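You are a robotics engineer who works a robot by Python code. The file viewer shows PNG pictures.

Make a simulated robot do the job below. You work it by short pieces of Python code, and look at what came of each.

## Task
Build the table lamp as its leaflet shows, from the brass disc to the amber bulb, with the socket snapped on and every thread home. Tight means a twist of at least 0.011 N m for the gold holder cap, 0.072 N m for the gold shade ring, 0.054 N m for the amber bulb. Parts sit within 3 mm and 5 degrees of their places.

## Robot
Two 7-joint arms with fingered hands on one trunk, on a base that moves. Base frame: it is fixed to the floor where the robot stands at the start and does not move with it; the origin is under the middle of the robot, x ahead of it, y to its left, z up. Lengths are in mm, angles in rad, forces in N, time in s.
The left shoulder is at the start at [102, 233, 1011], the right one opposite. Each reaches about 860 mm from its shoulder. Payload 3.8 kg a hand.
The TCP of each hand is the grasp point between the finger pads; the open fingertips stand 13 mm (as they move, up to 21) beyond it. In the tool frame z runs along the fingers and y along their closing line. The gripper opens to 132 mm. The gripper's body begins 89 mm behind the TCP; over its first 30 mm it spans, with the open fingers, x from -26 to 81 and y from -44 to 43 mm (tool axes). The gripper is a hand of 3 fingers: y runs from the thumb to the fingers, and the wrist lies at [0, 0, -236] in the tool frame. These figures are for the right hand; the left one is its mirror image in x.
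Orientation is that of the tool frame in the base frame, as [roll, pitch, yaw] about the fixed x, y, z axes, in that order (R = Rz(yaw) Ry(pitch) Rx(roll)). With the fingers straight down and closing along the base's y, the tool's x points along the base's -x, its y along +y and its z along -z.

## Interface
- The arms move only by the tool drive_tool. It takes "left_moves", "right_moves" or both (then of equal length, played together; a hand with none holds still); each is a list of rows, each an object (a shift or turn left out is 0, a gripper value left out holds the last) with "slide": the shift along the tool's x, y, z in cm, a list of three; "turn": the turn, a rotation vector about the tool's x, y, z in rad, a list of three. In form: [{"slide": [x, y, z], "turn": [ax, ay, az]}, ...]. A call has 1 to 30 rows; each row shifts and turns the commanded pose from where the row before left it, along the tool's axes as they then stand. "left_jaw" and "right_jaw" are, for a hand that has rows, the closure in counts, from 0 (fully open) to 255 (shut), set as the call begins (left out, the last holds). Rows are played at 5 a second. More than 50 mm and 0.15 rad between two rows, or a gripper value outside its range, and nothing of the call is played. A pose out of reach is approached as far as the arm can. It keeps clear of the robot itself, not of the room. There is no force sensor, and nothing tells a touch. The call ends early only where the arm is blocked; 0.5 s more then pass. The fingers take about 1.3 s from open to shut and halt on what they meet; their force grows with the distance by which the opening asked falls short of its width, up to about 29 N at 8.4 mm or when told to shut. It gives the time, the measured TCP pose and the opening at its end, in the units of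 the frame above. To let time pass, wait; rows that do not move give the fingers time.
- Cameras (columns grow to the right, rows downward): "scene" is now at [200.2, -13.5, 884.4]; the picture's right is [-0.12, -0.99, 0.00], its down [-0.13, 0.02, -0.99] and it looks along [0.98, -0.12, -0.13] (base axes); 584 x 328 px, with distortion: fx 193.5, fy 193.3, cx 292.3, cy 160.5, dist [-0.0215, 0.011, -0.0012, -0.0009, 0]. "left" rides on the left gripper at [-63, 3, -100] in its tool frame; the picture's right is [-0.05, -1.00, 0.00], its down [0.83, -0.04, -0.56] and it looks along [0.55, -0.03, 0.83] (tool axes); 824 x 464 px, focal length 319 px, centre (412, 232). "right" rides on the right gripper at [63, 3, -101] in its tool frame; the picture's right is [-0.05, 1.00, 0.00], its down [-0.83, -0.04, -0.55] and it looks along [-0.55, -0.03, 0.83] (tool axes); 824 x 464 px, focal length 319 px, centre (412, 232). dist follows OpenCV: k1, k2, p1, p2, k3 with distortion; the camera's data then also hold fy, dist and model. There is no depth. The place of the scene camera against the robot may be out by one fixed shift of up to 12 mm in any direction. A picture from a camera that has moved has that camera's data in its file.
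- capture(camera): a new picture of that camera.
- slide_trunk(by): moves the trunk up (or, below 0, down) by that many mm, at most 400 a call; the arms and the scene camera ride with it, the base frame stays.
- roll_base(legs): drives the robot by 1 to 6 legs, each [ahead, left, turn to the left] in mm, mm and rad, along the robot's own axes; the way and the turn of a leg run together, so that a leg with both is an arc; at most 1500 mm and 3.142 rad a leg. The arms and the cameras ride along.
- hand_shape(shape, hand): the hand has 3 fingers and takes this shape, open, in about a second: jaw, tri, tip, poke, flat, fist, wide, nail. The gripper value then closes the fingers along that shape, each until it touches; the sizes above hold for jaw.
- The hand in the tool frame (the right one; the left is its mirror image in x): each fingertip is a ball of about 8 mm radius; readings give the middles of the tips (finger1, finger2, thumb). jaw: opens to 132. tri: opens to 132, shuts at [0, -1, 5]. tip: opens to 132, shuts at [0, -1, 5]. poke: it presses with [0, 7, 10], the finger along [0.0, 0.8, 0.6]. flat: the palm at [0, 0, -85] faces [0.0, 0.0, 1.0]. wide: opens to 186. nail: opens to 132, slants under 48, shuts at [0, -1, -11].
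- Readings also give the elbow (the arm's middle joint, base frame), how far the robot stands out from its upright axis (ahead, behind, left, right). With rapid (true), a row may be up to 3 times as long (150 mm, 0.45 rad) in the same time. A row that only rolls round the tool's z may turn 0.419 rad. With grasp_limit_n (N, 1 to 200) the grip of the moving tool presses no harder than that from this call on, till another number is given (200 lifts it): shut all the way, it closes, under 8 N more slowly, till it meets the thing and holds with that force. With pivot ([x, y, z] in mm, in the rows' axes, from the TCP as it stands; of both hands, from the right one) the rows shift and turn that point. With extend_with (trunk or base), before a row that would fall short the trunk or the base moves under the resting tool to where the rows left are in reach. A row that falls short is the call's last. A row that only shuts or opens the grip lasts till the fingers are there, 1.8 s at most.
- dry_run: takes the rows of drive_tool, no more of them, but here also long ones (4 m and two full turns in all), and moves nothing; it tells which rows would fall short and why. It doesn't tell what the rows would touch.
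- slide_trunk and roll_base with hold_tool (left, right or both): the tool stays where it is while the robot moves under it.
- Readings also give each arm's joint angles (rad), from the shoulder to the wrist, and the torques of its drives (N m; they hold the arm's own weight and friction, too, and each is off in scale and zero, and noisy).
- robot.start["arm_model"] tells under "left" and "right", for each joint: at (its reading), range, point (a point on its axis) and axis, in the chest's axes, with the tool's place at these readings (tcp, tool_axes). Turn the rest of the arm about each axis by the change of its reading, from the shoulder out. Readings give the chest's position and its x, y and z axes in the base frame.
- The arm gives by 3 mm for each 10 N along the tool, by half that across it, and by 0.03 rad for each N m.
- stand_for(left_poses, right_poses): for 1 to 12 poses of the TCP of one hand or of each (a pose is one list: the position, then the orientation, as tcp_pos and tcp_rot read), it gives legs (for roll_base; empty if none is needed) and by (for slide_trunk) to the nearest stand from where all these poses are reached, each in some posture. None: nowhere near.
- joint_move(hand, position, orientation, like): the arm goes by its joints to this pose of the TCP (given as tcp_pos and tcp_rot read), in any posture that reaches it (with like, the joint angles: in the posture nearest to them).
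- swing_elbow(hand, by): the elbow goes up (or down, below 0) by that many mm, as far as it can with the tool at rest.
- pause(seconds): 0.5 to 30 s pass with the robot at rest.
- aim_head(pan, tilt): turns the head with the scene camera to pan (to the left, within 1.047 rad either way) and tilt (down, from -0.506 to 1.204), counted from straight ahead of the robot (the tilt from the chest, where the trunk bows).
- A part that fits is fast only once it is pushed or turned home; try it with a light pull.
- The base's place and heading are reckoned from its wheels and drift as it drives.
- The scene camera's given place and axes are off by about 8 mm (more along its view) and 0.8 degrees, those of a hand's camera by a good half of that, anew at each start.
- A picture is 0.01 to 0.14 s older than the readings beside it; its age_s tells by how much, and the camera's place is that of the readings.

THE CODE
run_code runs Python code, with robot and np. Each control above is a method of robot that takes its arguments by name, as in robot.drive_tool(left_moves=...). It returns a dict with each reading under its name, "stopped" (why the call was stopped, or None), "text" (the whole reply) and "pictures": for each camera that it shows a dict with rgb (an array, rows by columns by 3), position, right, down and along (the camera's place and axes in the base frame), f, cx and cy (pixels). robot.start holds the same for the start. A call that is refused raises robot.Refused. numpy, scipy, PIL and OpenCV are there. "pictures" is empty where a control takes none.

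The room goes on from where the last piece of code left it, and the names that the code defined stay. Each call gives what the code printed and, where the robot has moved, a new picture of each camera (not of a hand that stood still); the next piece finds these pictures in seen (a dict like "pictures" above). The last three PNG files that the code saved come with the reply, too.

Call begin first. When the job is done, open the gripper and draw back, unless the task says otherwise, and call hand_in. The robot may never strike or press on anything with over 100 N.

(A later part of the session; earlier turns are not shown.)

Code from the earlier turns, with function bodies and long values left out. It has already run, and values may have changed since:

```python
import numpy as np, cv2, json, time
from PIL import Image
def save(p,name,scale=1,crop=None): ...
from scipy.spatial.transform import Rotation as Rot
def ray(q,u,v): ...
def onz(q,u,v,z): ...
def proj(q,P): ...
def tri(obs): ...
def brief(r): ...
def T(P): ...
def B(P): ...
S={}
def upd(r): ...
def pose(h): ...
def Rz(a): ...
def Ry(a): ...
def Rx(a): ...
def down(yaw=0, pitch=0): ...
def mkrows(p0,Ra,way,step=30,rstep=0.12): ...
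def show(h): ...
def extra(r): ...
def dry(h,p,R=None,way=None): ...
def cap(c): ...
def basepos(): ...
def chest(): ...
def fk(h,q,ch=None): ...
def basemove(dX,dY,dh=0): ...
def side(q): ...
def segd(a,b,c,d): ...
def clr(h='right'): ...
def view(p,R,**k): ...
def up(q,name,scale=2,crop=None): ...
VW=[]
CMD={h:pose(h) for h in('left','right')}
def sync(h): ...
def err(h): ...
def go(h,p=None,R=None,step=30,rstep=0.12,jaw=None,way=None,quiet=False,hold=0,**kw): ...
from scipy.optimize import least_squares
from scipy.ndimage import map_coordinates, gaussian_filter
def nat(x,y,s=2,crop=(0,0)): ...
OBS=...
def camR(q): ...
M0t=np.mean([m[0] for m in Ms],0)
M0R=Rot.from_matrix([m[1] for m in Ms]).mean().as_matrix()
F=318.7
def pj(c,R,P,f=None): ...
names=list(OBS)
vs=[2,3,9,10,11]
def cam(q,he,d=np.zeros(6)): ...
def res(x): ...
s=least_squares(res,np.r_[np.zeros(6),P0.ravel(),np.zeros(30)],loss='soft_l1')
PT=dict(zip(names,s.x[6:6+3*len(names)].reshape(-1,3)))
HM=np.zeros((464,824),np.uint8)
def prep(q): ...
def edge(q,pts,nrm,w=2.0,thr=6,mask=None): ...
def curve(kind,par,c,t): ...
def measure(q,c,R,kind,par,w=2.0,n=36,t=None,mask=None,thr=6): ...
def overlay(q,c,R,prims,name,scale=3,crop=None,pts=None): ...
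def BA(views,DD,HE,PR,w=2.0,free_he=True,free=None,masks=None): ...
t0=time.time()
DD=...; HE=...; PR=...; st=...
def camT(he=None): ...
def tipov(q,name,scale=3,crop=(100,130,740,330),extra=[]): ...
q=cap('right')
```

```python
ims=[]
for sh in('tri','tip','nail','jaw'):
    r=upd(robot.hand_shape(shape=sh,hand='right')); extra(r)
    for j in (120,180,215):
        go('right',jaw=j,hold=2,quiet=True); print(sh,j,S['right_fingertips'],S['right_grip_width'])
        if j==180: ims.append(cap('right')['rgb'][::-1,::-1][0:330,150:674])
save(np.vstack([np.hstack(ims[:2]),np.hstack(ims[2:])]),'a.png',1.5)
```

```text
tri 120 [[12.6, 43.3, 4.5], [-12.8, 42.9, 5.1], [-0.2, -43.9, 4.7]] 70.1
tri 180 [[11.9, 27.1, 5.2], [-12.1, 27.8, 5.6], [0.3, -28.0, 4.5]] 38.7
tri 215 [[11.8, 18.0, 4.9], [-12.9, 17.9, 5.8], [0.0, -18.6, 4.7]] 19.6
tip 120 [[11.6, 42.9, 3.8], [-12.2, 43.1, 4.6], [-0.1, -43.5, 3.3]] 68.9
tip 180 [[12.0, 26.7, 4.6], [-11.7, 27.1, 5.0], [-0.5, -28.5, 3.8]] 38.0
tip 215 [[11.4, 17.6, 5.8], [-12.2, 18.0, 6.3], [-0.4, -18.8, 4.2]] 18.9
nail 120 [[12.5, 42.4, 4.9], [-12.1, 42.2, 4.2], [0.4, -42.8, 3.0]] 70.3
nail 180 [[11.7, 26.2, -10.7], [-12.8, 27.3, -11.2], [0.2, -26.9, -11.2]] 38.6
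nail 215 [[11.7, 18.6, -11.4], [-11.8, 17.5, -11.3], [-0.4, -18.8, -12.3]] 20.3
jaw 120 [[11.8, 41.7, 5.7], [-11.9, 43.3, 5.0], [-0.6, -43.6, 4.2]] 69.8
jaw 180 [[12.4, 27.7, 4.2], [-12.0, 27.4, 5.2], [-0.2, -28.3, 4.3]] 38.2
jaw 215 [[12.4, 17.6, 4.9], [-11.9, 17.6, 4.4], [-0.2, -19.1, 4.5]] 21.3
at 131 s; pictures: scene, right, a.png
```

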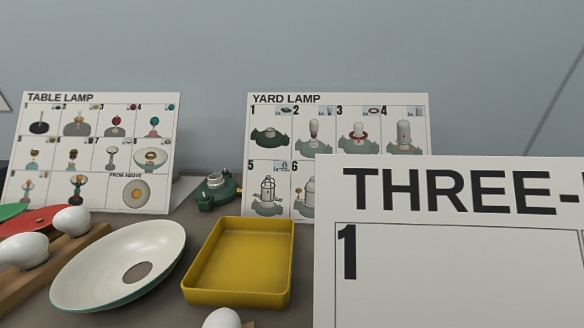

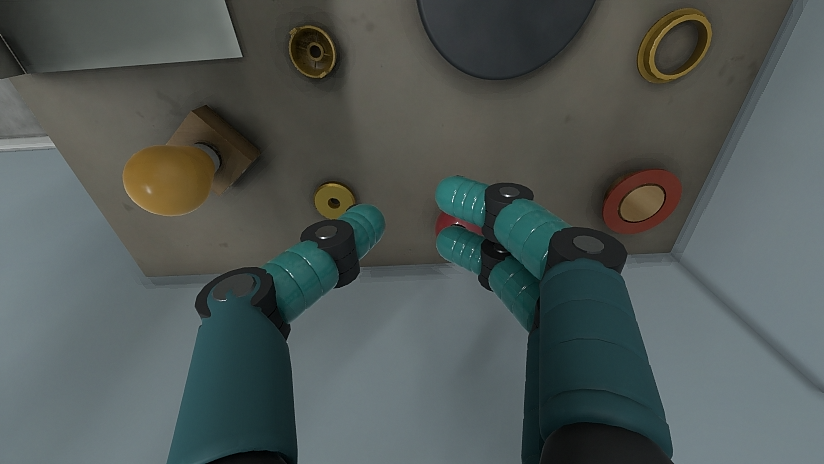

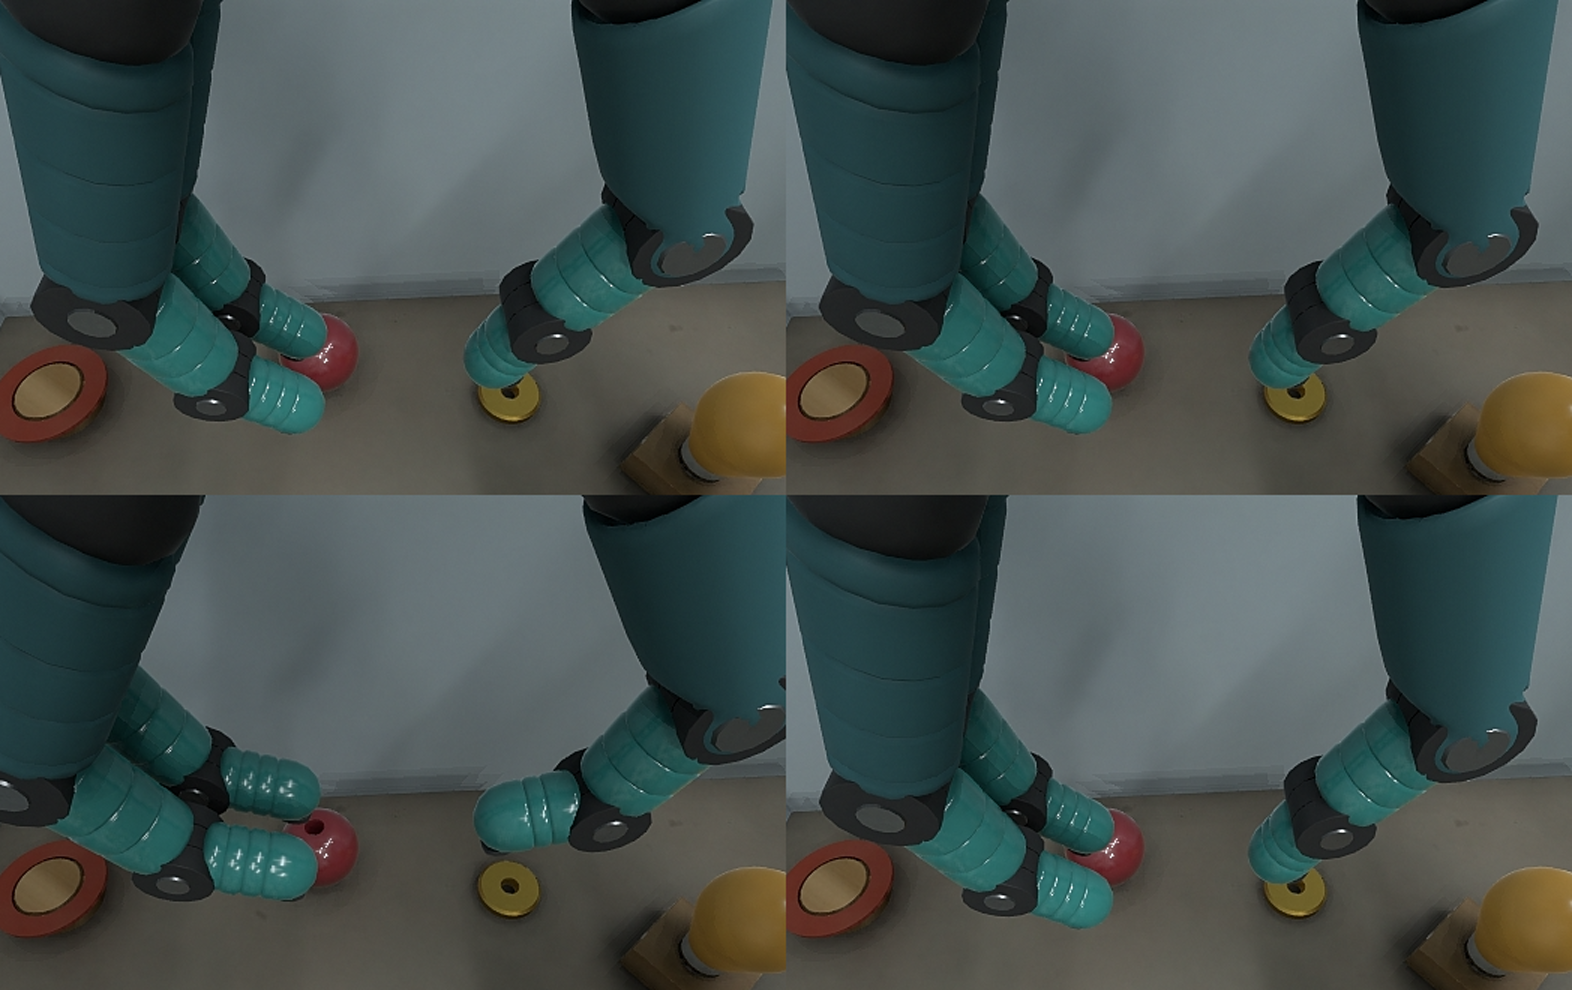

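```python
def tri2(obs):
    A=np.zeros((3,3));b=np.zeros(3);L=[]
    for (c,R),uv in obs:
        w=R@np.r_[(np.array(uv)-[412,232])/F,1];w/=np.linalg.norm(w);M=np.eye(3)-np.outer(w,w);A+=M;b+=M@c;L.append((c,M))
    P=np.linalg.solve(A,b); return P,[round(float(np.linalg.norm(M@(P-c))),2) for c,M in L]
def hit(C,uv,z):
    c,R=C; w=R@np.r_[(np.array(uv)-[412,232])/F,1]; return c+w*(z-c[2])/w[2]
CV=[cam(q,HE,DD[i]) for i,q in enumerate(VW)]
print('bulb',tri2([(CV[2],nat(1046,315)),(CV[3],nat(788,285))]))
for n in('corner','foot','yfoot'): print(n,tri2([(CV[i],nat(*uv)) for i,uv in OBS[n].items()]))
def J(w): return int(round(255*(1-w/132)))
def snap():
    q=cap('right'); q['tp'],q['tR']=pose('right'); q['cp'],q['cR']=CMD['right']; q['tips']=S['right_fingertips']; return q
DISC=np.array([744.3,-1387.7,767.3])
go('right',[780,-1370,900],down(-1.57),jaw=J(66)); clr()
go('right',[DISC[0]-1.4,DISC[1],840],down(-1.57)); clr()
d1=snap()
overlay(d1,*cam(d1,HE),[PR['disc_h'],PR['disc_o']],'a.png',4,(250,150,600,400));
```

```text
bulb (array([  639.5, -1326.5,   836.9]), [0.21, 0.21])
corner (array([ 1136.5, -1479.9,   753.9]), [0.71, 0.84, 1.47])
foot (array([  690.2, -1249.5,   760.4]), [0.92, 0.55, 0.61])
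yfoot (array([ 1086.2, -1100.7,   758. ]), [0.83, 0.83])
right t=131.7 p [  780.9 -1369.9   898.6] err [ 0.9  0.1 -1.4] rerr(mrad) [ 4.  -0.6  2.4] w 65.4 q [1.546, 2.168, -1.972, 1.751, 1.869, -1.026, 0.117]
   elbow [  521.1 -1373.9  1280.6] wrist [  781.9 -1370.4  1134.5] leaflet d: upper 247 fore 195 hand 175 chest [ 334.5 -864.7 1174.3]
right t=132.8 p [  742.1 -1388.2   837.9] err [-0.8 -0.5 -2.1] rerr(mrad) [ 4.  -0.6  2.4] w 65.4 q [1.461, 2.143, -2.142, 1.772, 1.89, -0.777, 0.058]
   elbow [  525.5 -1373.3  1279.3] wrist [  742.2 -1387.6  1073.7] leaflet d: upper 246 fore 164 hand 163 chest [ 334.5 -864.6 1174.3]
at 133 s; pictures: scene, right, a.png
```

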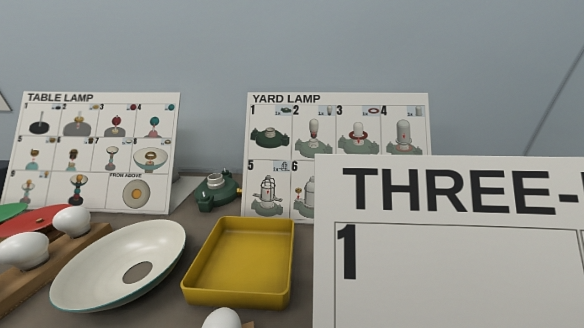

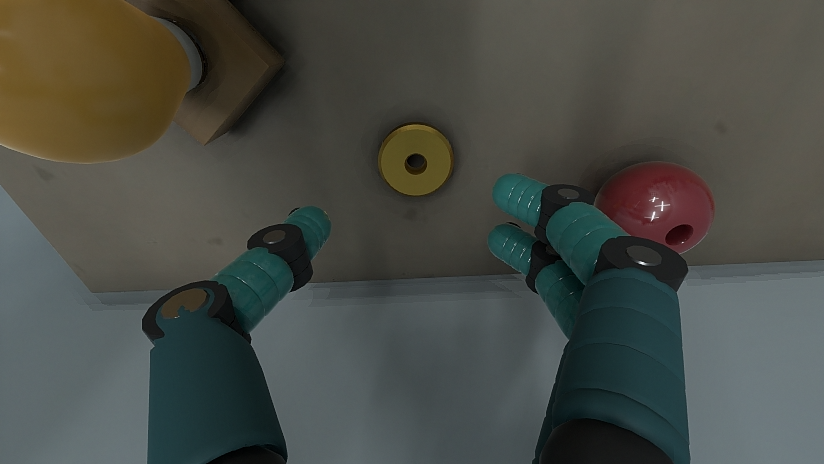

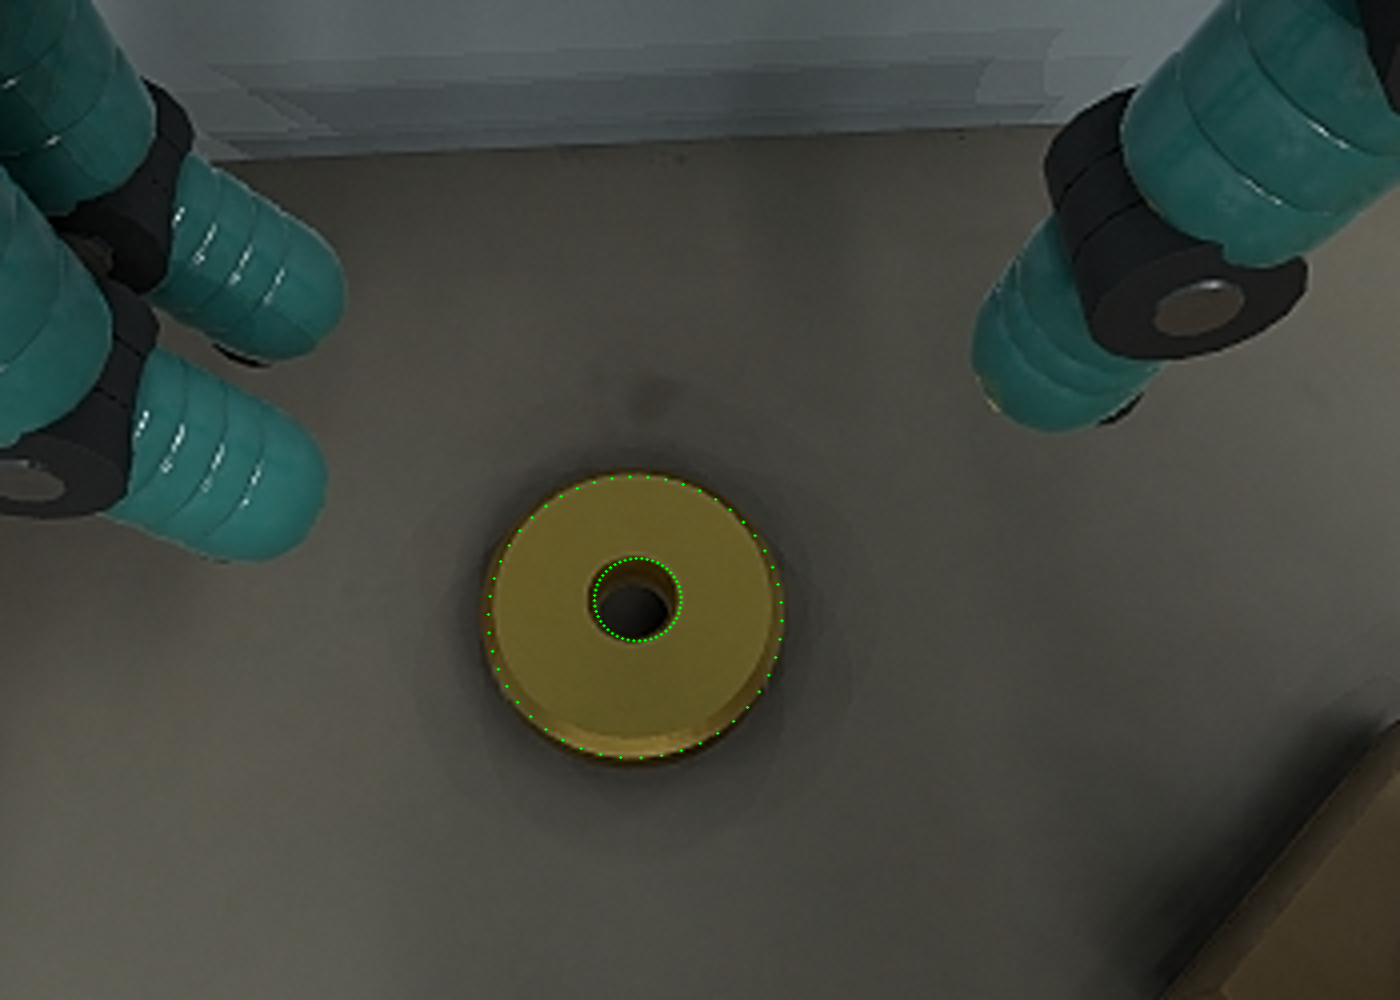

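```python
def axR(a):
    a=np.array(a,float);a/=np.linalg.norm(a); x=np.array([1.,0,0]);x=x-a*(a@x);x/=np.linalg.norm(x); return np.stack([x,np.cross(a,x),a],1)
def cpts(p,a,dz,r,t,c=None):
    A=axR(a)
    if r<0: return curve('s',[*(p+A[:,2]*dz),-r],c,t)
    return p+(np.stack([r*np.cos(t),r*np.sin(t),dz+0*t],1))@A.T
def fitT(q,circs,p0,a0=(0,0,-1),ws=(4,2,1.2),tilt=False,zfix=None,thr=5,name=None,crop=(292,110,532,330),scale=5,mask=None,rfree=False,tsig=0.05,verbose=True):
    """part in TOOL frame: origin p, up-axis a. circs: (dz,r[,t0,t1]) t in degrees from tool +x (camera side); r<0 sphere"""
    c,R=camT(); p=np.array(p0,float); a=np.array(a0,float); a/=np.linalg.norm(a); ain=a.copy()
    mk=np.zeros((464,824),np.uint8) if mask is None else mask
    rs=np.array([x[1] for x in circs],float)
    for w in ws:
        ms=[]
        for j,cc in enumerate(circs):
            t=np.radians(np.linspace(cc[2],cc[3],int(abs(cc[3]-cc[2])/6)+2)) if len(cc)>2 else np.linspace(0,2*np.pi,60,endpoint=False)
            u=pj(c,R,cpts(p,a,cc[0],rs[j],t,c)); d=pj(c,R,cpts(p,a,cc[0],rs[j],t+1e-3,c))-u; d/=np.linalg.norm(d,axis=1)[:,None]
            nr=np.stack([d[:,1],-d[:,0]],1); e,ok=edge(q,u,nr,w,thr,mk)
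            if ok.sum()>2: ms.append((j,t[ok],e[ok],nr[ok]))
        def un(x):
            aa=ain+np.array([x[3],x[4],0]) if tilt else ain
            return x[:3],aa/np.linalg.norm(aa),(rs+x[5:] if rfree else rs)
        def f(x):
            pp,aa,rr=un(x)
            o=[np.sum((pj(c,R,cpts(pp,aa,circs[j][0],rr[j],t,c))-e)*nr,1)/0.3 for j,t,e,nr in ms]
            return np.concatenate(o+[x[3:5]/tsig,x[5:]/5,[(x[2]-zfix)/0.01] if zfix is not None else [0]])
        s=least_squares(f,np.r_[p,(a-ain)[:2],np.zeros(len(rs))],loss='soft_l1')
        p,a,rs=un(s.x)
    k=0;st=[]
    for j,t,e,nr in ms: st.append((j,len(t),round(float(np.sqrt(np.mean(s.fun[k:k+len(t)]**2))*0.3),2)));k+=len(t)
    if verbose: print('  fit p',np.round(p,2).tolist(),'axis',np.round(a,3).tolist(),'r',np.round(rs,2).tolist() if rfree else '',st)
    if name: drawT(q,[(cc[0],rs[j],*cc[2:]) for j,cc in enumerate(circs)],p,a,name,crop,scale)
    return p,a
def drawT(q,circs,p,a,name,crop=(292,110,532,330),scale=5,more=[]):
    c,R=camT()
    im=cv2.resize(np.ascontiguousarray(q['rgb'][::-1,::-1][crop[1]:crop[3],crop[0]:crop[2]]),None,fx=scale,fy=scale,interpolation=cv2.INTER_CUBIC)
    im=(255*(im/255.)**0.75).astype(np.uint8)
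    for col,(cs,pp,aa) in zip([(0,255,0),(255,0,255),(0,255,255)],[(circs,p,a)]+more):
      for cc in cs:
        t=np.radians(np.linspace(cc[2],cc[3],int(abs(cc[3]-cc[2])/10)+2)) if len(cc)>2 else np.linspace(0,2*np.pi,36,endpoint=False)
        for u in (np.array([823,463])-pj(c,R,cpts(np.array(pp,float),aa,cc[0],cc[1],t,c))-crop[:2]+0.5)*scale-0.5:
            cv2.circle(im,tuple((u*16).astype(int)),20,col,-1,cv2.LINE_AA,4)
    if name: Image.fromarray(im).save(name)
    return im
def toT(q,P): return q['tR'].T@(np.array(P)-q['tp'])
def upT(q): return q['tR'].T@np.array([0,0,1.])
DC=[(0,6.4),(0,20,-70,70)]
p,a=fitT(d1,[(0,6.4),(0,20)],toT(d1,DISC),upT(d1),zfix=toT(d1,DISC)[2],rfree=True)
print(toT(d1,DISC))
go('right',[DISC[0]-1.4,DISC[1],785],down(-1.57)); clr()
d2=snap(); print(toT(d2,DISC))
p,a=fitT(d2,[(0,6.4),(0,20),(-2,22,-80,80)],toT(d2,DISC),upT(d2),zfix=toT(d2,DISC)[2],rfree=True,name='a.png',ws=(3,2,1.2))
```

```text
fit p [-0.39, 2.75, 70.6] axis [0.004, 0.001, -1.0] r [6.52, 20.16] [(0, 60, 0.21), (1, 57, 0.19)]
[ 0.2  2.1 70.6]
right t=133.7 p [  744.  -1387.2   782.7] err [ 1.1  0.5 -2.3] rerr(mrad) [4.  0.6 2.4] w 65.3 q [1.398, 1.97, -2.271, 1.689, 2.007, -0.569, 0.01]
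   elbow [  574.5 -1363.3  1263.1] wrist [  745.4 -1387.1  1018.9] leaflet d: upper 237 fore 148 hand 165 chest [ 334.5 -864.6 1174.3]
[-0.6  0.3 15.4]
  fit p [-8.11, -0.12, 15.4] axis [0.004, -0.001, -1.0] r [6.4, 20.0, 29.2] [(2, 5, 0.45)]
at 134 s; pictures: scene, right, a.png
```

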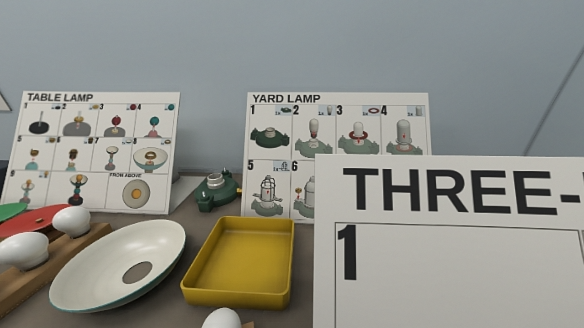

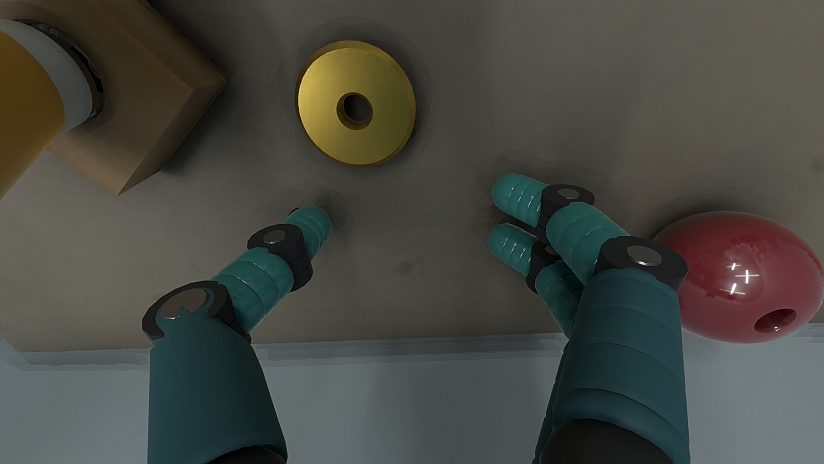

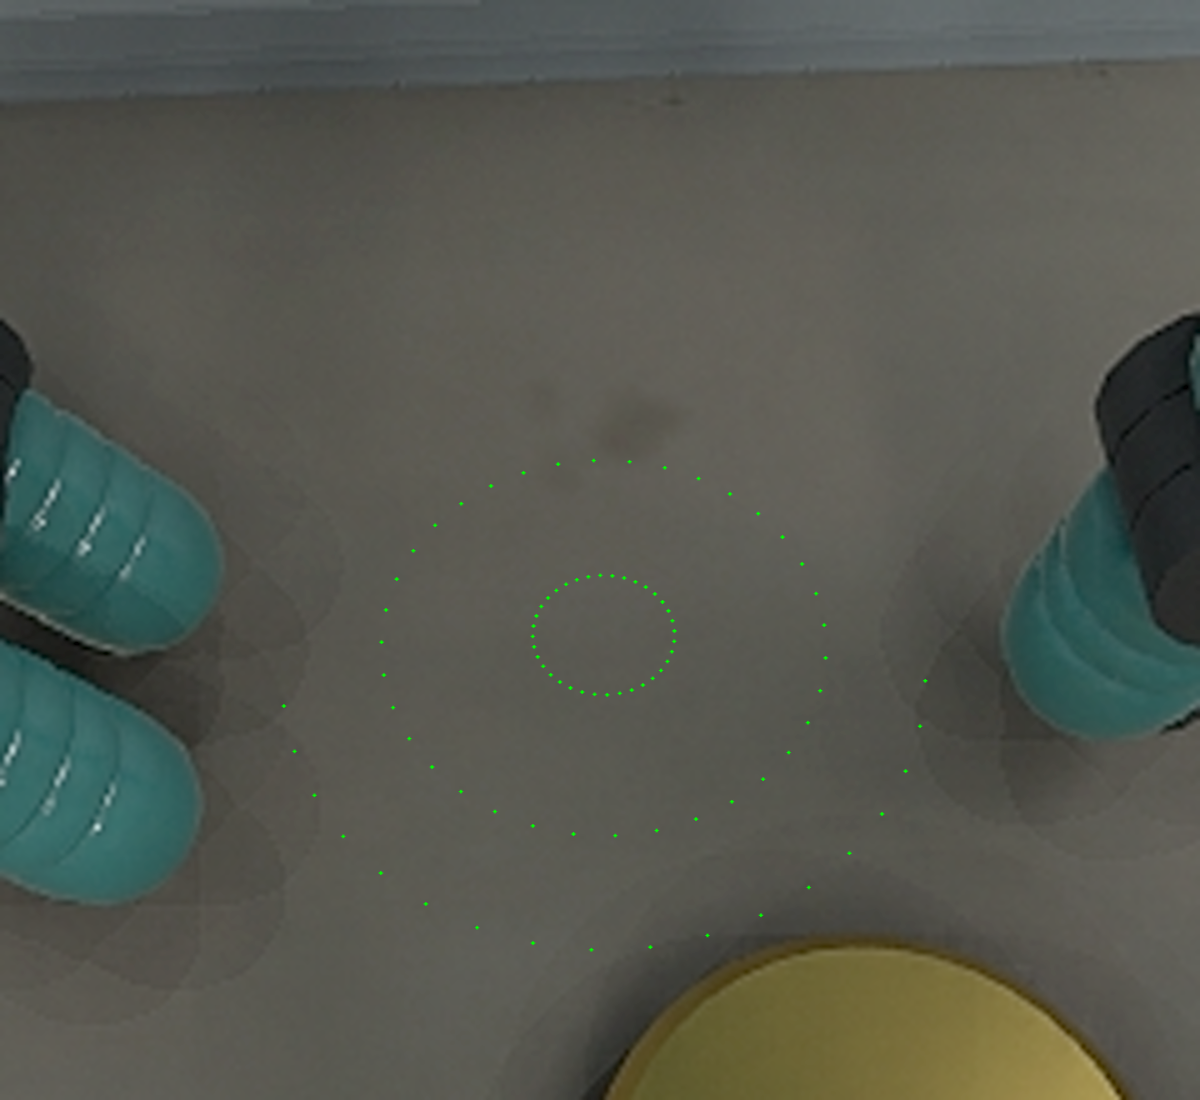

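```python
C1=cam(d1,HE);C2=cam(d2,HE)
print('stain',hit(C1,(410,215),757.5),hit(C2,(403,267),757.5))
print('red hole',hit(C1,(679,235),807.8),hit(C2,(775,321),807.8),PR['red_h'][1][:3])
print('block',tri2([(C1,(283,62)),(C2,(225,81))]),tri2([(C1,(205,144)),(C2,(119,194))]))
D2=hit(C2,(355,111),767.3);print('disc',D2)
print(S['text'])
p,a=fitT(d2,[(0,6.5),(0,20.1)],toT(d2,D2),upT(d2),name='a.png',crop=(360,250,580,450),ws=(3,2,1.2))
print(d2['tp']+d2['tR']@p)
```

```text
stain [  739.9 -1428.3   757.5] [  738.3 -1426.7   757.5]
red hole [  879.3 -1416.6   807.8] [  878.8 -1416.6   807.8] [np.float64(877.6210248990351), np.float64(-1416.1659916605763), np.float64(807.7964444451602)]
block (array([  681.4, -1332.8,   765.9]), [0.23, 0.23]) (array([  638. , -1366.4,   783.2]), [0.25, 0.25])
disc [  725.9 -1344.3   767.3]
time_s: 133.7
left_tcp_pos: [632.6, 201.3, 1078.7]
left_tcp_rot: [-3.136, -0.447, -0.627]
left_grip_width: 132.0
left_shape: jaw
left_fingertips: [[-11.5, 74.2, 5.3], [11.8, 74.1, 5.3], [0.3, -75.0, 4.0]]
left_joint angles: [1.463, 1.822, -1.164, 1.82, -0.829, 1.588, 0.009]
left_joint torques: [8.56, 4.67, 6.84, -2.37, 0.33, 0.04, 0.07]
left_elbow: [399.6, 3.9, 1277.3]
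right_tcp_pos: [1560.1, -209.5, 782.7]
right_tcp_rot: [-3.141, -0.004, 2.519]
right_grip_width: 65.3
right_shape: jaw
right_fingertips: [[12.4, 39.8, 5.3], [-11.4, 41.3, 5.8], [0.2, -42.1, 4.3]]
right_joint angles: [1.398, 1.97, -2.271, 1.689, 2.007, -0.569, 0.01]
right_joint torques: [2.48, 6.46, 2.64, -1.14, -0.13, 0.23, 0.1]
right_elbow: [1439.5, -333.9, 1261.3]
right joints allow a turn about the tool's z of: [2.967, -2.967]
trunk travel left (down, up): [-470.0, 12.0]
robot x, y, heading: [896.8, -230.4, 1.313]
stands out: [435.0, 280.0, 613.0, 684.0]
chest position: [896.7, -235.3, 1174.3]
chest axes: [[0.2502, 0.952, -0.1766], [-0.9672, 0.2541, 0.0], [0.0449, 0.1708, 0.9843]]
head pan, tilt: [-0.3, 0.4]
  fit p [42.9, -18.19, 14.98] axis [0.004, -0.001, -1.0] r  [(0, 60, 0.28), (1, 52, 0.2)]
[  725.7 -1344.3   767.9]
at 134 s; pictures: a.png
```

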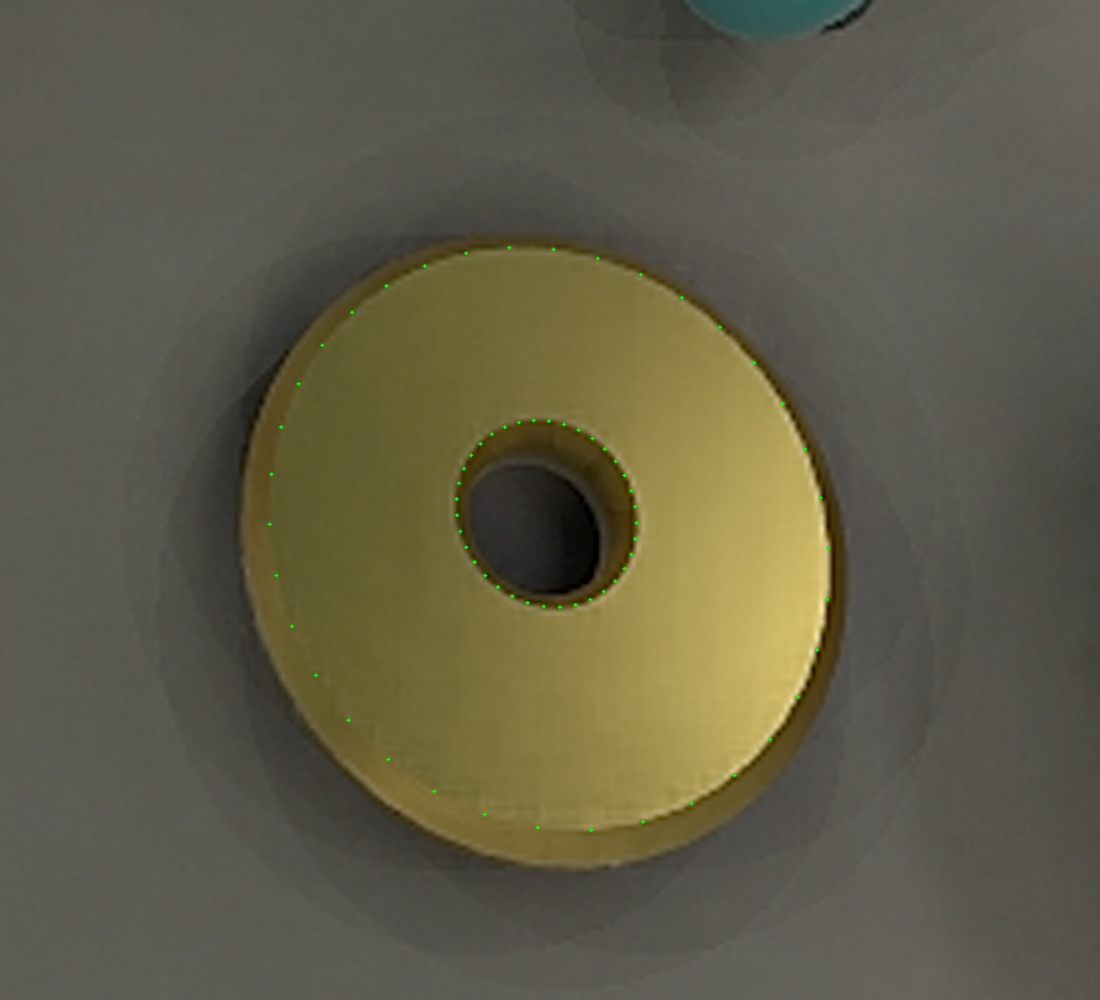

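```python
DISC=np.array([725.8,-1344.3,767.6])
go('right',[744,-1380,890],step=12); clr()
go('right',[735,-1350,890],down(-np.pi),step=12); clr()
go('right',[DISC[0],DISC[1]+1.4,830],step=8); clr()
d3=snap(); print(toT(d3,DISC))
p,a=fitT(d3,[(0,6.5),(0,20.1)],toT(d3,DISC),upT(d3),name='a.png',crop=(292,200,532,380),ws=(4,2,1.2))
```

```text
right t=136.0 p [  744.9 -1380.    889.4] err [ 0.9 -0.  -0.6] rerr(mrad) [2.  0.6 2.4] w 65.3 q [1.332, 2.241, -1.876, 1.84, 1.913, -0.916, 0.068]
   elbow [  501.1 -1371.8  1299.7] wrist [  744.2 -1381.8  1125.9] leaflet d: upper 244 fore 185 hand 159 chest [ 334.8 -866.3 1173.6]
right t=139.1 p [  735.  -1349.6   889.2] err [ 0.   0.4 -0.8] rerr(mrad) [-1.6 -5.   3. ] w 65.3 q [1.197, 2.253, -1.759, 1.965, 1.873, -0.864, 1.758]
   elbow [  501.2 -1365.7  1312.5] wrist [  734.7 -1349.7  1126.4] leaflet d: upper 244 fore 160 hand 128 chest [ 334.9 -865.2 1174.1]
right t=141.0 p [  726.  -1342.7   830.8] err [0.2 0.2 0.8] rerr(mrad) [-0.6 -4.   7. ] w 65.3 q [1.121, 2.131, -1.855, 1.958, 1.798, -0.667, 1.838]
   elbow [  535.8 -1365.7  1296. ] wrist [  726.3 -1343.   1066.7] leaflet d: upper 244 fore 122 hand 117 chest [ 334.9 -865.2 1174.1]
[-0.4  1.5 63.2]
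  fit p [-1.6, -0.2, 67.08] axis [0.004, 0.001, -1.0] r  [(0, 17, 0.61), (1, 33, 0.6)]
at 141 s; pictures: scene, right, a.png
```

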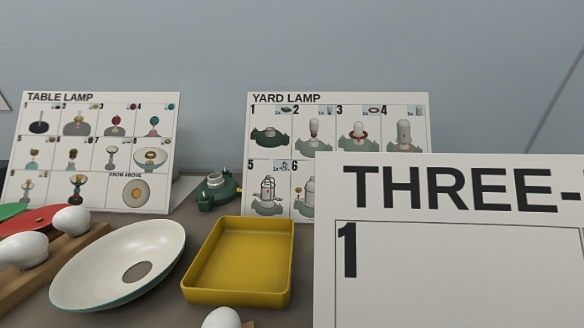

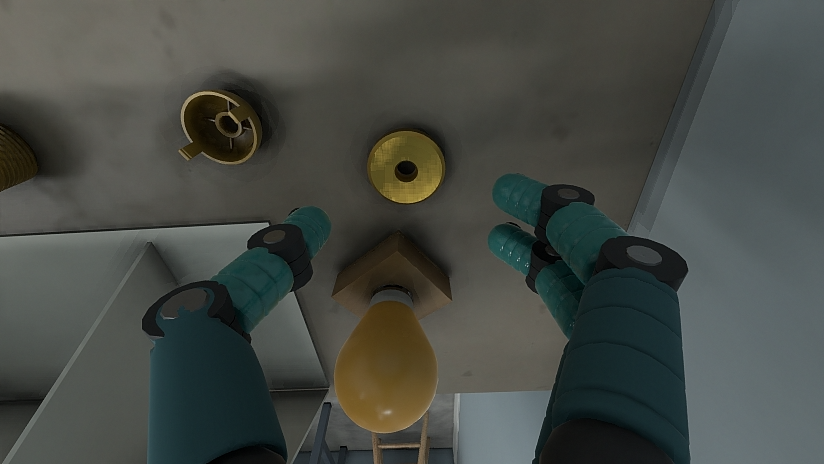

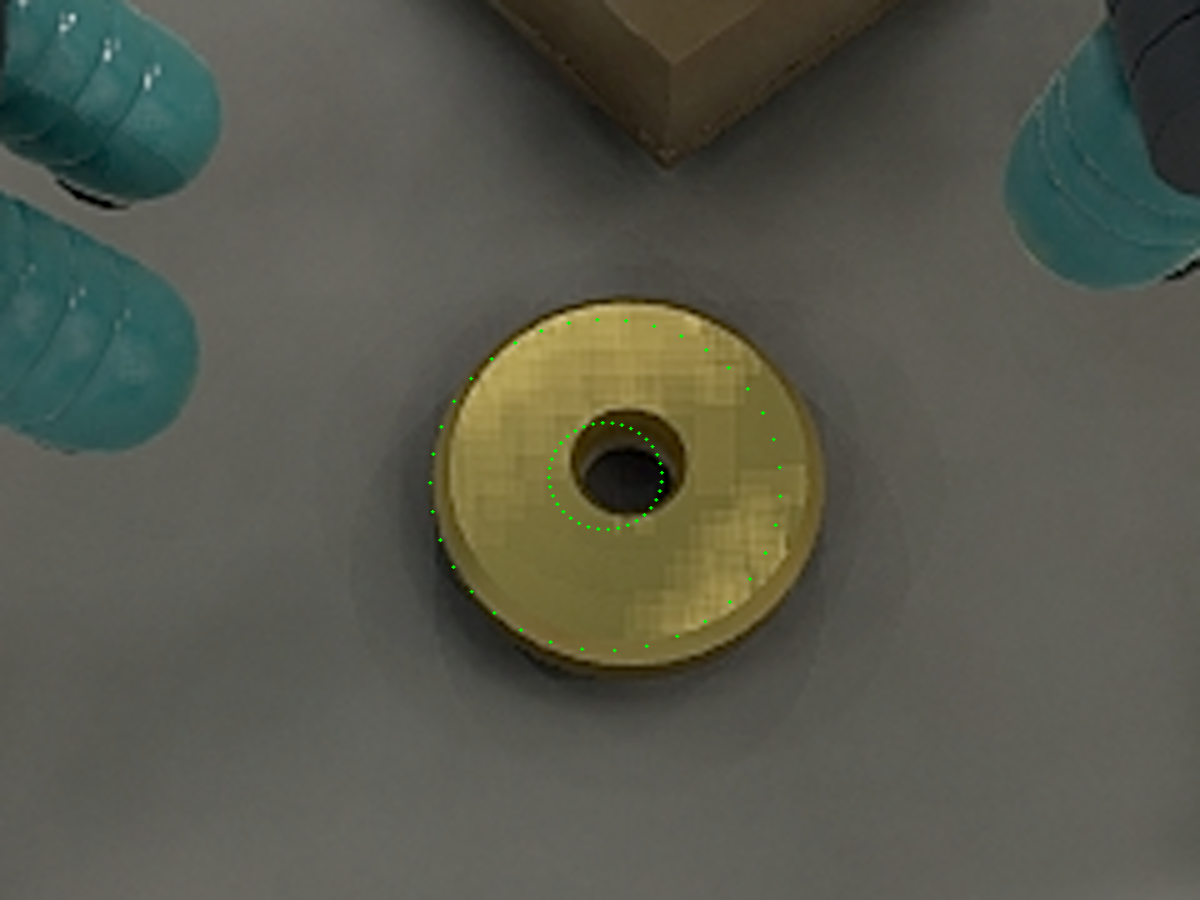

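```python
def coarse(q,circs,p0,a0=(0,0,-1),rng=(8,8,0),st=0.5):
    c,R=camT(); g=prep(q); U=[];N=[]
    for cc in circs:
        t=np.radians(np.linspace(cc[2],cc[3],int(abs(cc[3]-cc[2])/10)+2)) if len(cc)>2 else np.linspace(0,2*np.pi,36,endpoint=False)
        P=cpts(np.array(p0,float),a0,cc[0],cc[1],t,c); d=pj(c,R,cpts(np.array(p0,float),a0,cc[0],cc[1],t+1e-3,c))-pj(c,R,P); d/=np.linalg.norm(d,axis=1)[:,None]
        U.append(P);N.append(np.stack([d[:,1],-d[:,0]],1))
    U=np.vstack(U);N=np.vstack(N)
    G=np.stack(np.meshgrid(*[np.arange(-r,r+1e-6,st) if r else [0.] for r in rng],indexing='ij'),-1).reshape(-1,3)
    X=pj(c,R,(U[None]+G[:,None]).reshape(-1,3)).reshape(len(G),len(U),2)
    def sm(X): return np.stack([map_coordinates(k,[X[...,1],X[...,0]],order=1,mode='nearest') for k in g],-1)
    sc=np.sqrt(np.linalg.norm(sm(X+N*0.9)-sm(X-N*0.9),axis=-1)).mean(1)
    return np.array(p0)+G[sc.argmax()]
DC=[(0,6.5),(0,20.1)]
p=coarse(d3,DC,toT(d3,DISC),upT(d3))
p,a=fitT(d3,DC,p,upT(d3),name='a.png',crop=(292,200,532,380),ws=(2,1.2))
print(d3['tp']+d3['tR']@p)
C3=cam(d3,HE); print('cap',hit(C3,(228,123),764),PR['cap_h'][1][:3],'foot',hit(C3,(269,221),760.4))
print('block',tri2([(C1,(283,62)),(C2,(225,81)),(C3,(399,231))]))
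```

```text
fit p [-1.23, -2.77, 62.59] axis [0.004, 0.001, -1.0] r  [(0, 60, 0.18), (1, 52, 0.18)]
[  725.  -1340.    768.2]
cap [  754.1 -1247.1   764. ] [np.float64(753.2404205600279), np.float64(-1248.478750900092), np.float64(763.9852204137796)] foot [  690.8 -1249.4   760.4]
block (array([  679.5, -1333.3,   760.9]), [0.28, 0.69, 0.51])
at 141 s; pictures: a.png
```

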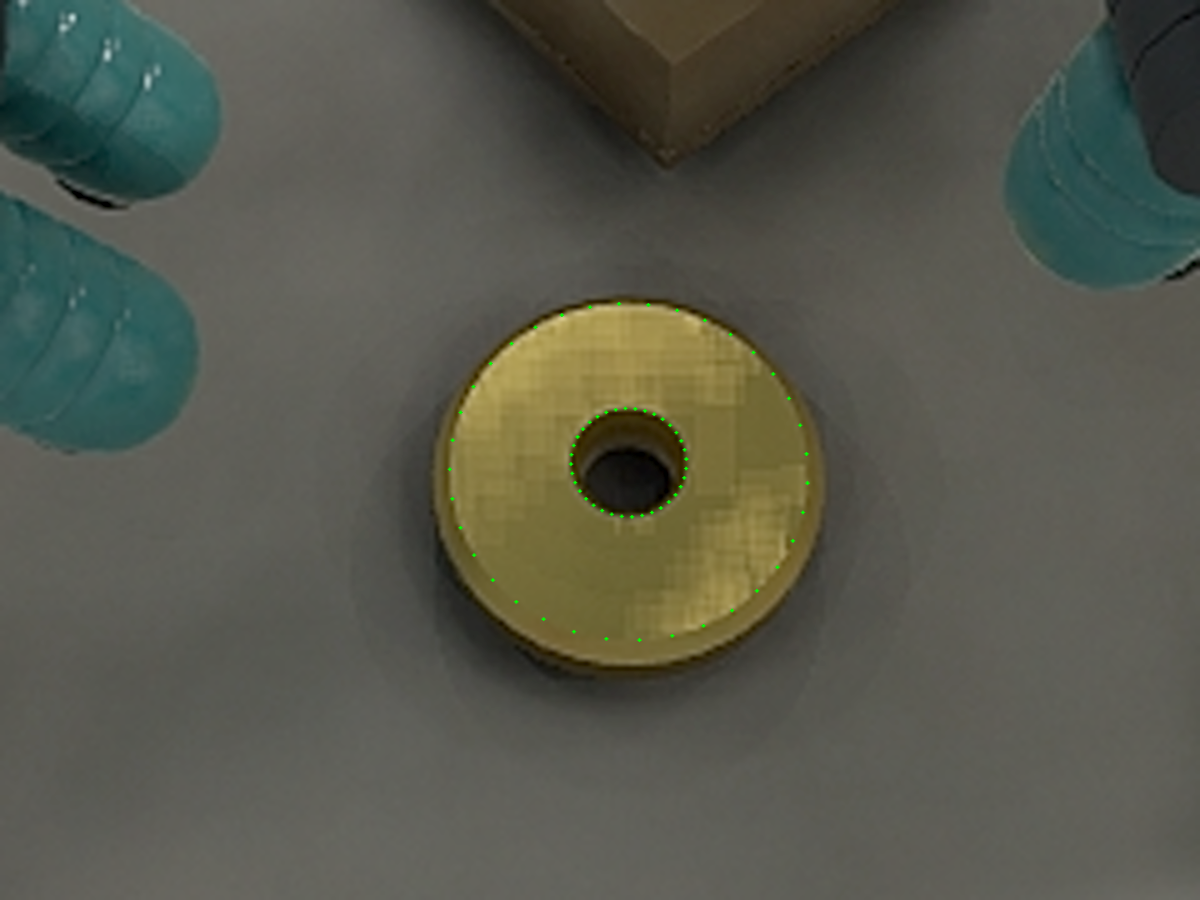

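```python
def rel(d,h='right',**k):  # shift in tool axes
    return go(h,CMD[h][0]+CMD[h][1]@np.array(d,float),**k)
def see(circs,p0,a0=None,rng=(4,4,2),**k):
    q=snap(); a0=upT(q) if a0 is None else a0
    p=coarse(q,circs,p0,a0,rng) if rng else p0
    p,a=fitT(q,circs,p,a0,ws=(2,1.2),**k); q['fit']=(p,a)
    print('  world',q['tp']+q['tR']@p); return q,p,a
rel([-1.23,-4.2,42],step=6); clr()
q,p,a=see(DC,[0,1.4,20.6])
if abs(p[0])<3 and abs(p[1]-1.4)<3:
    rel([p[0],p[1]-1.4,p[2]-7],step=3); clr()
    q,p,a=see(DC,[0,1.4,7],name='a.png')
```

```text
right t=142.9 p [  723.2 -1339.3   788.2] err [-1.3 -0.6  0.2] rerr(mrad) [-0.6 -4.   7. ] w 65.3 q [1.065, 2.021, -1.902, 1.923, 1.74, -0.545, 1.913]
   elbow [  564.6 -1364.   1276.5] wrist [  723.9 -1337.7  1024.9] leaflet d: upper 241 fore 107 hand 112 chest [ 335.  -865.2 1174.1]
  fit p [1.48, 2.7, 20.4] axis [0.004, 0.001, -1.0] r  [(0, 60, 0.16), (1, 58, 0.19)]
  world [  724.8 -1342.    767.8]
right t=144.3 p [  725.  -1340.    774.2] err [-1.1  0.  -0.4] rerr(mrad) [-0.6 -4.   7. ] w 65.3 q [1.047, 1.979, -1.915, 1.892, 1.742, -0.51, 1.918]
   elbow [  574.6 -1362.8  1268.1] wrist [  725.6 -1339.   1011.1] leaflet d: upper 237 fore 106 hand 115 chest [ 334.9 -865.2 1174.1]
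  fit p [-0.53, 1.35, 6.54] axis [0.004, 0.001, -1.0] r  [(0, 60, 0.2), (1, 60, 0.21)]
  world [  724.5 -1341.3   767.7]
at 144 s; pictures: scene, right, a.png
```

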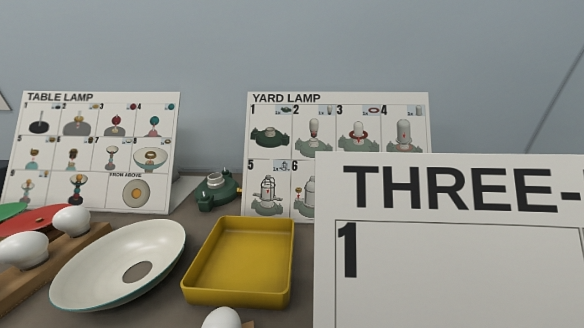

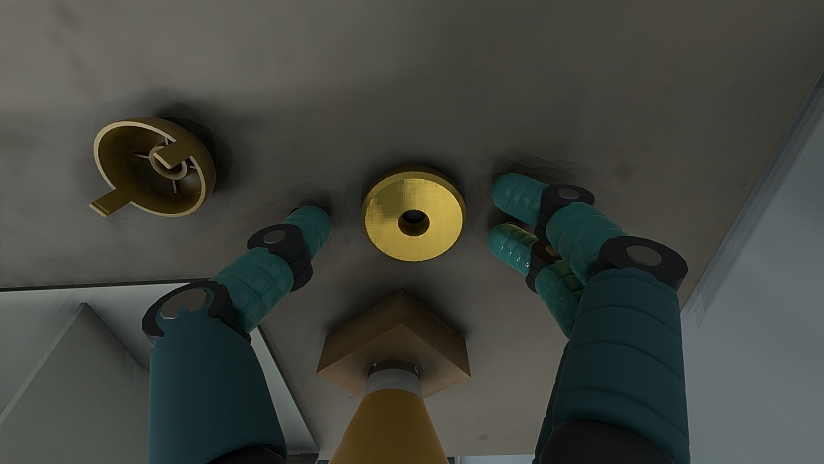

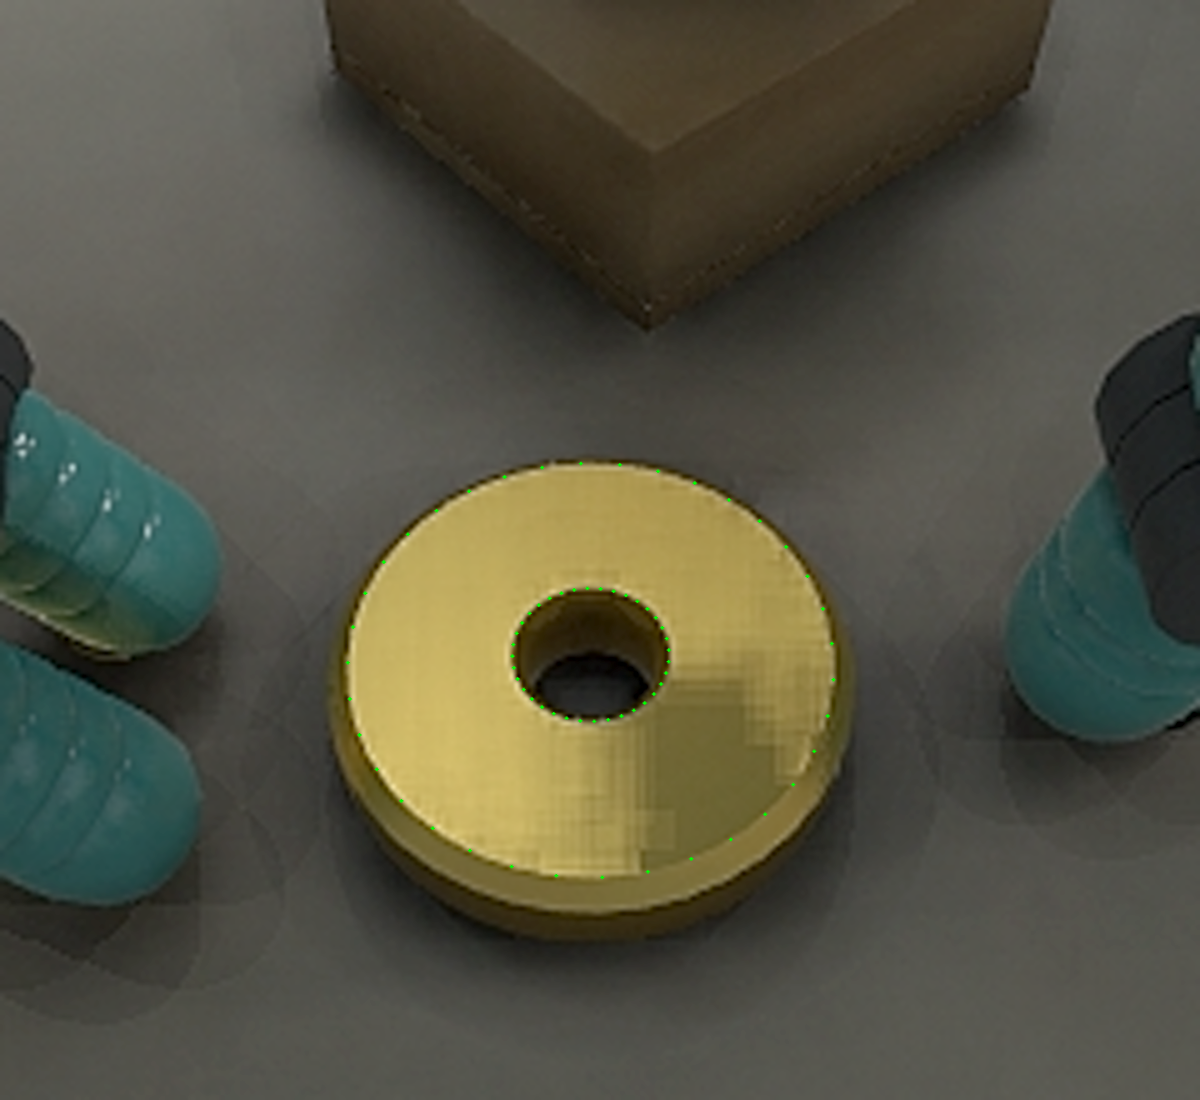

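```python
d4=q
rel([-0.5,0,2],step=2,quiet=True); q,p,a=see(DC,p-[-0.5,0,2],rng=(1,1,1))
for i in range(3):
    z0=p[2]
    rel([0,0,1.2],step=2); q,p,a=see(DC,p-[0,0,1],rng=(1,1,1),name='a.png'); print(S['right_fingertips'],S['right_joint torques'])
    if z0-p[2]<0.6: break
```

```text
fit p [-0.74, 1.14, 6.11] axis [0.006, 0.002, -1.0] r  [(0, 60, 0.18), (1, 58, 0.21)]
  world [  724.3 -1341.2   767.6]
right t=145.6 p [  725.2 -1339.6   773.9] err [-0.4  0.4  2.5] rerr(mrad) [-9.6 -3.   7. ] w 65.1 q [1.044, 1.976, -1.913, 1.888, 1.731, -0.51, 1.927]
  fit p [-0.63, 0.48, 5.93] axis [0.003, 0.01, -1.0] r  [(0, 60, 0.18), (1, 58, 0.18)]
  world [  724.6 -1340.1   768. ]
[[12.4, 39.8, 5.3], [-12.1, 40.3, 4.4], [0.2, -43.2, 4.8]] [2.01, 8.39, 1.75, -0.92, -0.36, 0.29, 0.06]
at 146 s; pictures: scene, a.png
```

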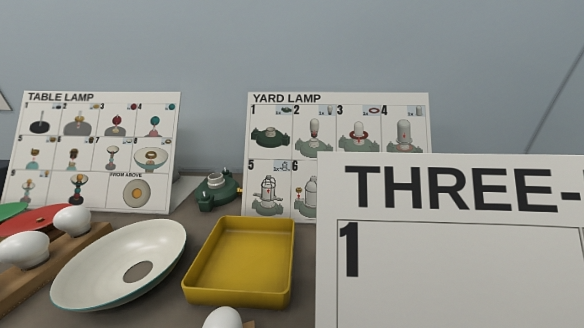

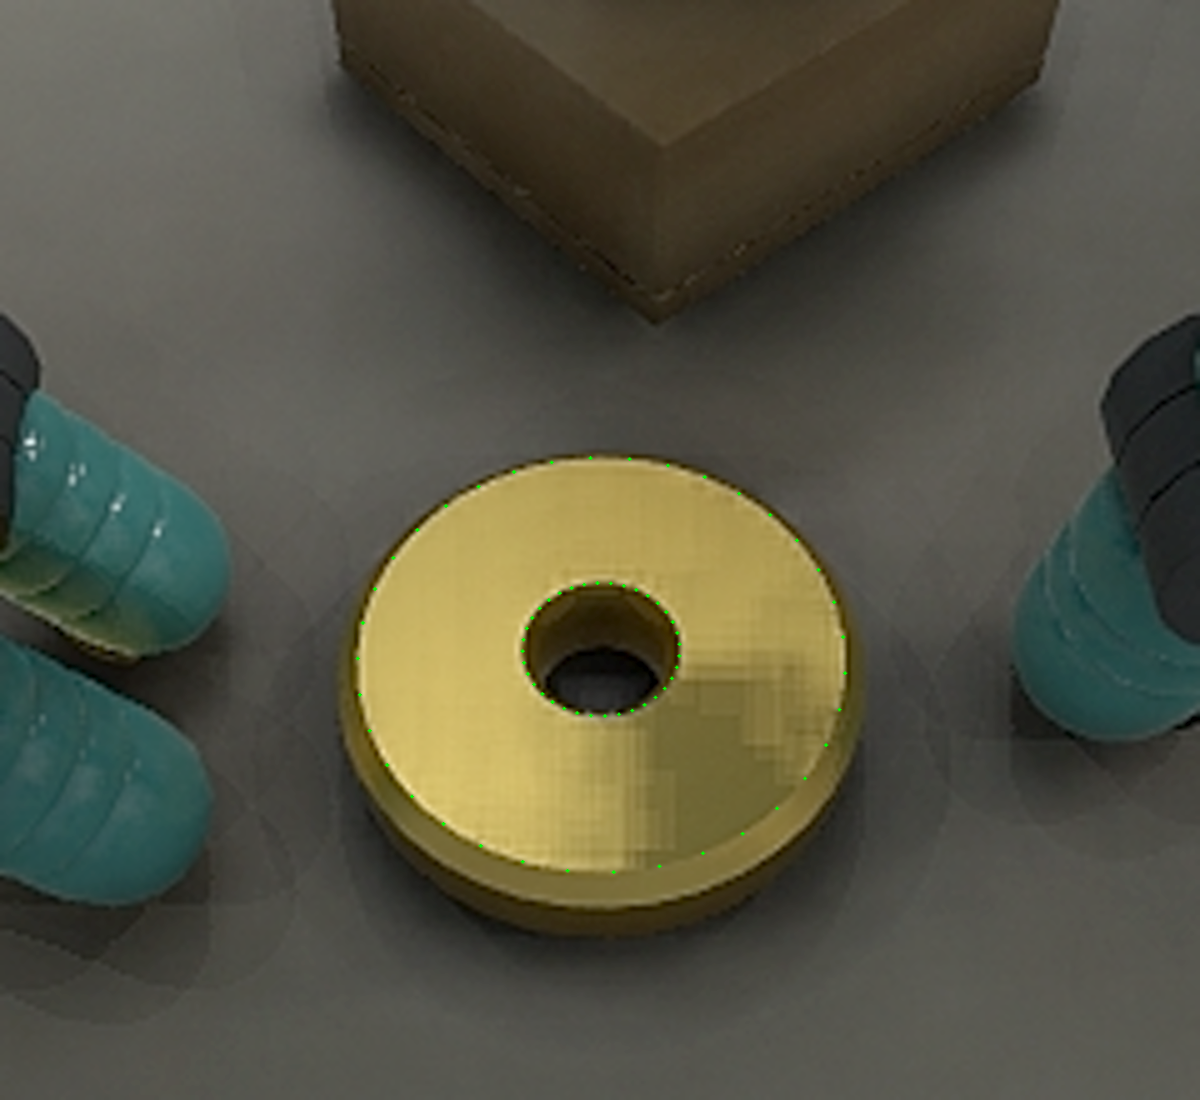

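```python
def scan(q,p,a,r,dzs,t0,t1):
    c,R=camT(); g=prep(q); out=[]
    t=np.radians(np.linspace(t0,t1,25))
    for dz in dzs:
        u=pj(c,R,cpts(p,a,dz,r,t,c)); out.append([map_coordinates(k,[u[:,1],u[:,0]],order=1).mean() for k in g])
    return np.array(out)
dzs=np.arange(0,-13,-0.5)
o=scan(q,p,a,22,dzs,-20,20)
for dz,v in zip(dzs,o): print(dz,v)
fitT(q,[(0,6.5),(0,20.1),(-2,22,-80,80)],p,a,rfree=True,zfix=p[2],ws=(1.5,1.2))
```

```text
0.0 [96.4 84.  37.7]
-0.5 [96.9 84.8 39.7]
-1.0 [95.7 84.1 41.5]
-1.5 [90.  79.  40.1]
-2.0 [74.5 64.2 30.3]
-2.5 [55.6 46.  17.5]
-3.0 [42.1 33.2  9.1]
-3.5 [35.6 27.2  5.8]
-4.0 [33.8 25.7  6.2]
-4.5 [33.2 25.4  7.1]
-5.0 [32.7 25.   7.8]
-5.5 [32.  24.5  8.1]
-6.0 [31.  23.9  8.4]
-6.5 [29.9 23.2  8.9]
-7.0 [28.4 22.4  9.6]
-7.5 [26.5 21.4 10.3]
-8.0 [23.7 19.7 10.5]
-8.5 [21.1 18.2 10.9]
-9.0 [20.  17.9 12.3]
-9.5 [19.7 18.4 14. ]
-10.0 [20.1 19.2 15.6]
-10.5 [20.7 20.2 17. ]
-11.0 [21.5 21.2 18.1]
-11.5 [22.4 22.2 19. ]
-12.0 [23.6 23.5 20.1]
-12.5 [24.9 24.8 21.3]
  fit p [-0.63, 0.48, 5.93] axis [0.003, 0.01, -1.0] r [6.52, 20.09, 22.08] [(0, 60, 0.17), (1, 58, 0.18), (2, 28, 0.21)]
at 146 s; pictures: none, as the robot has not moved
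```

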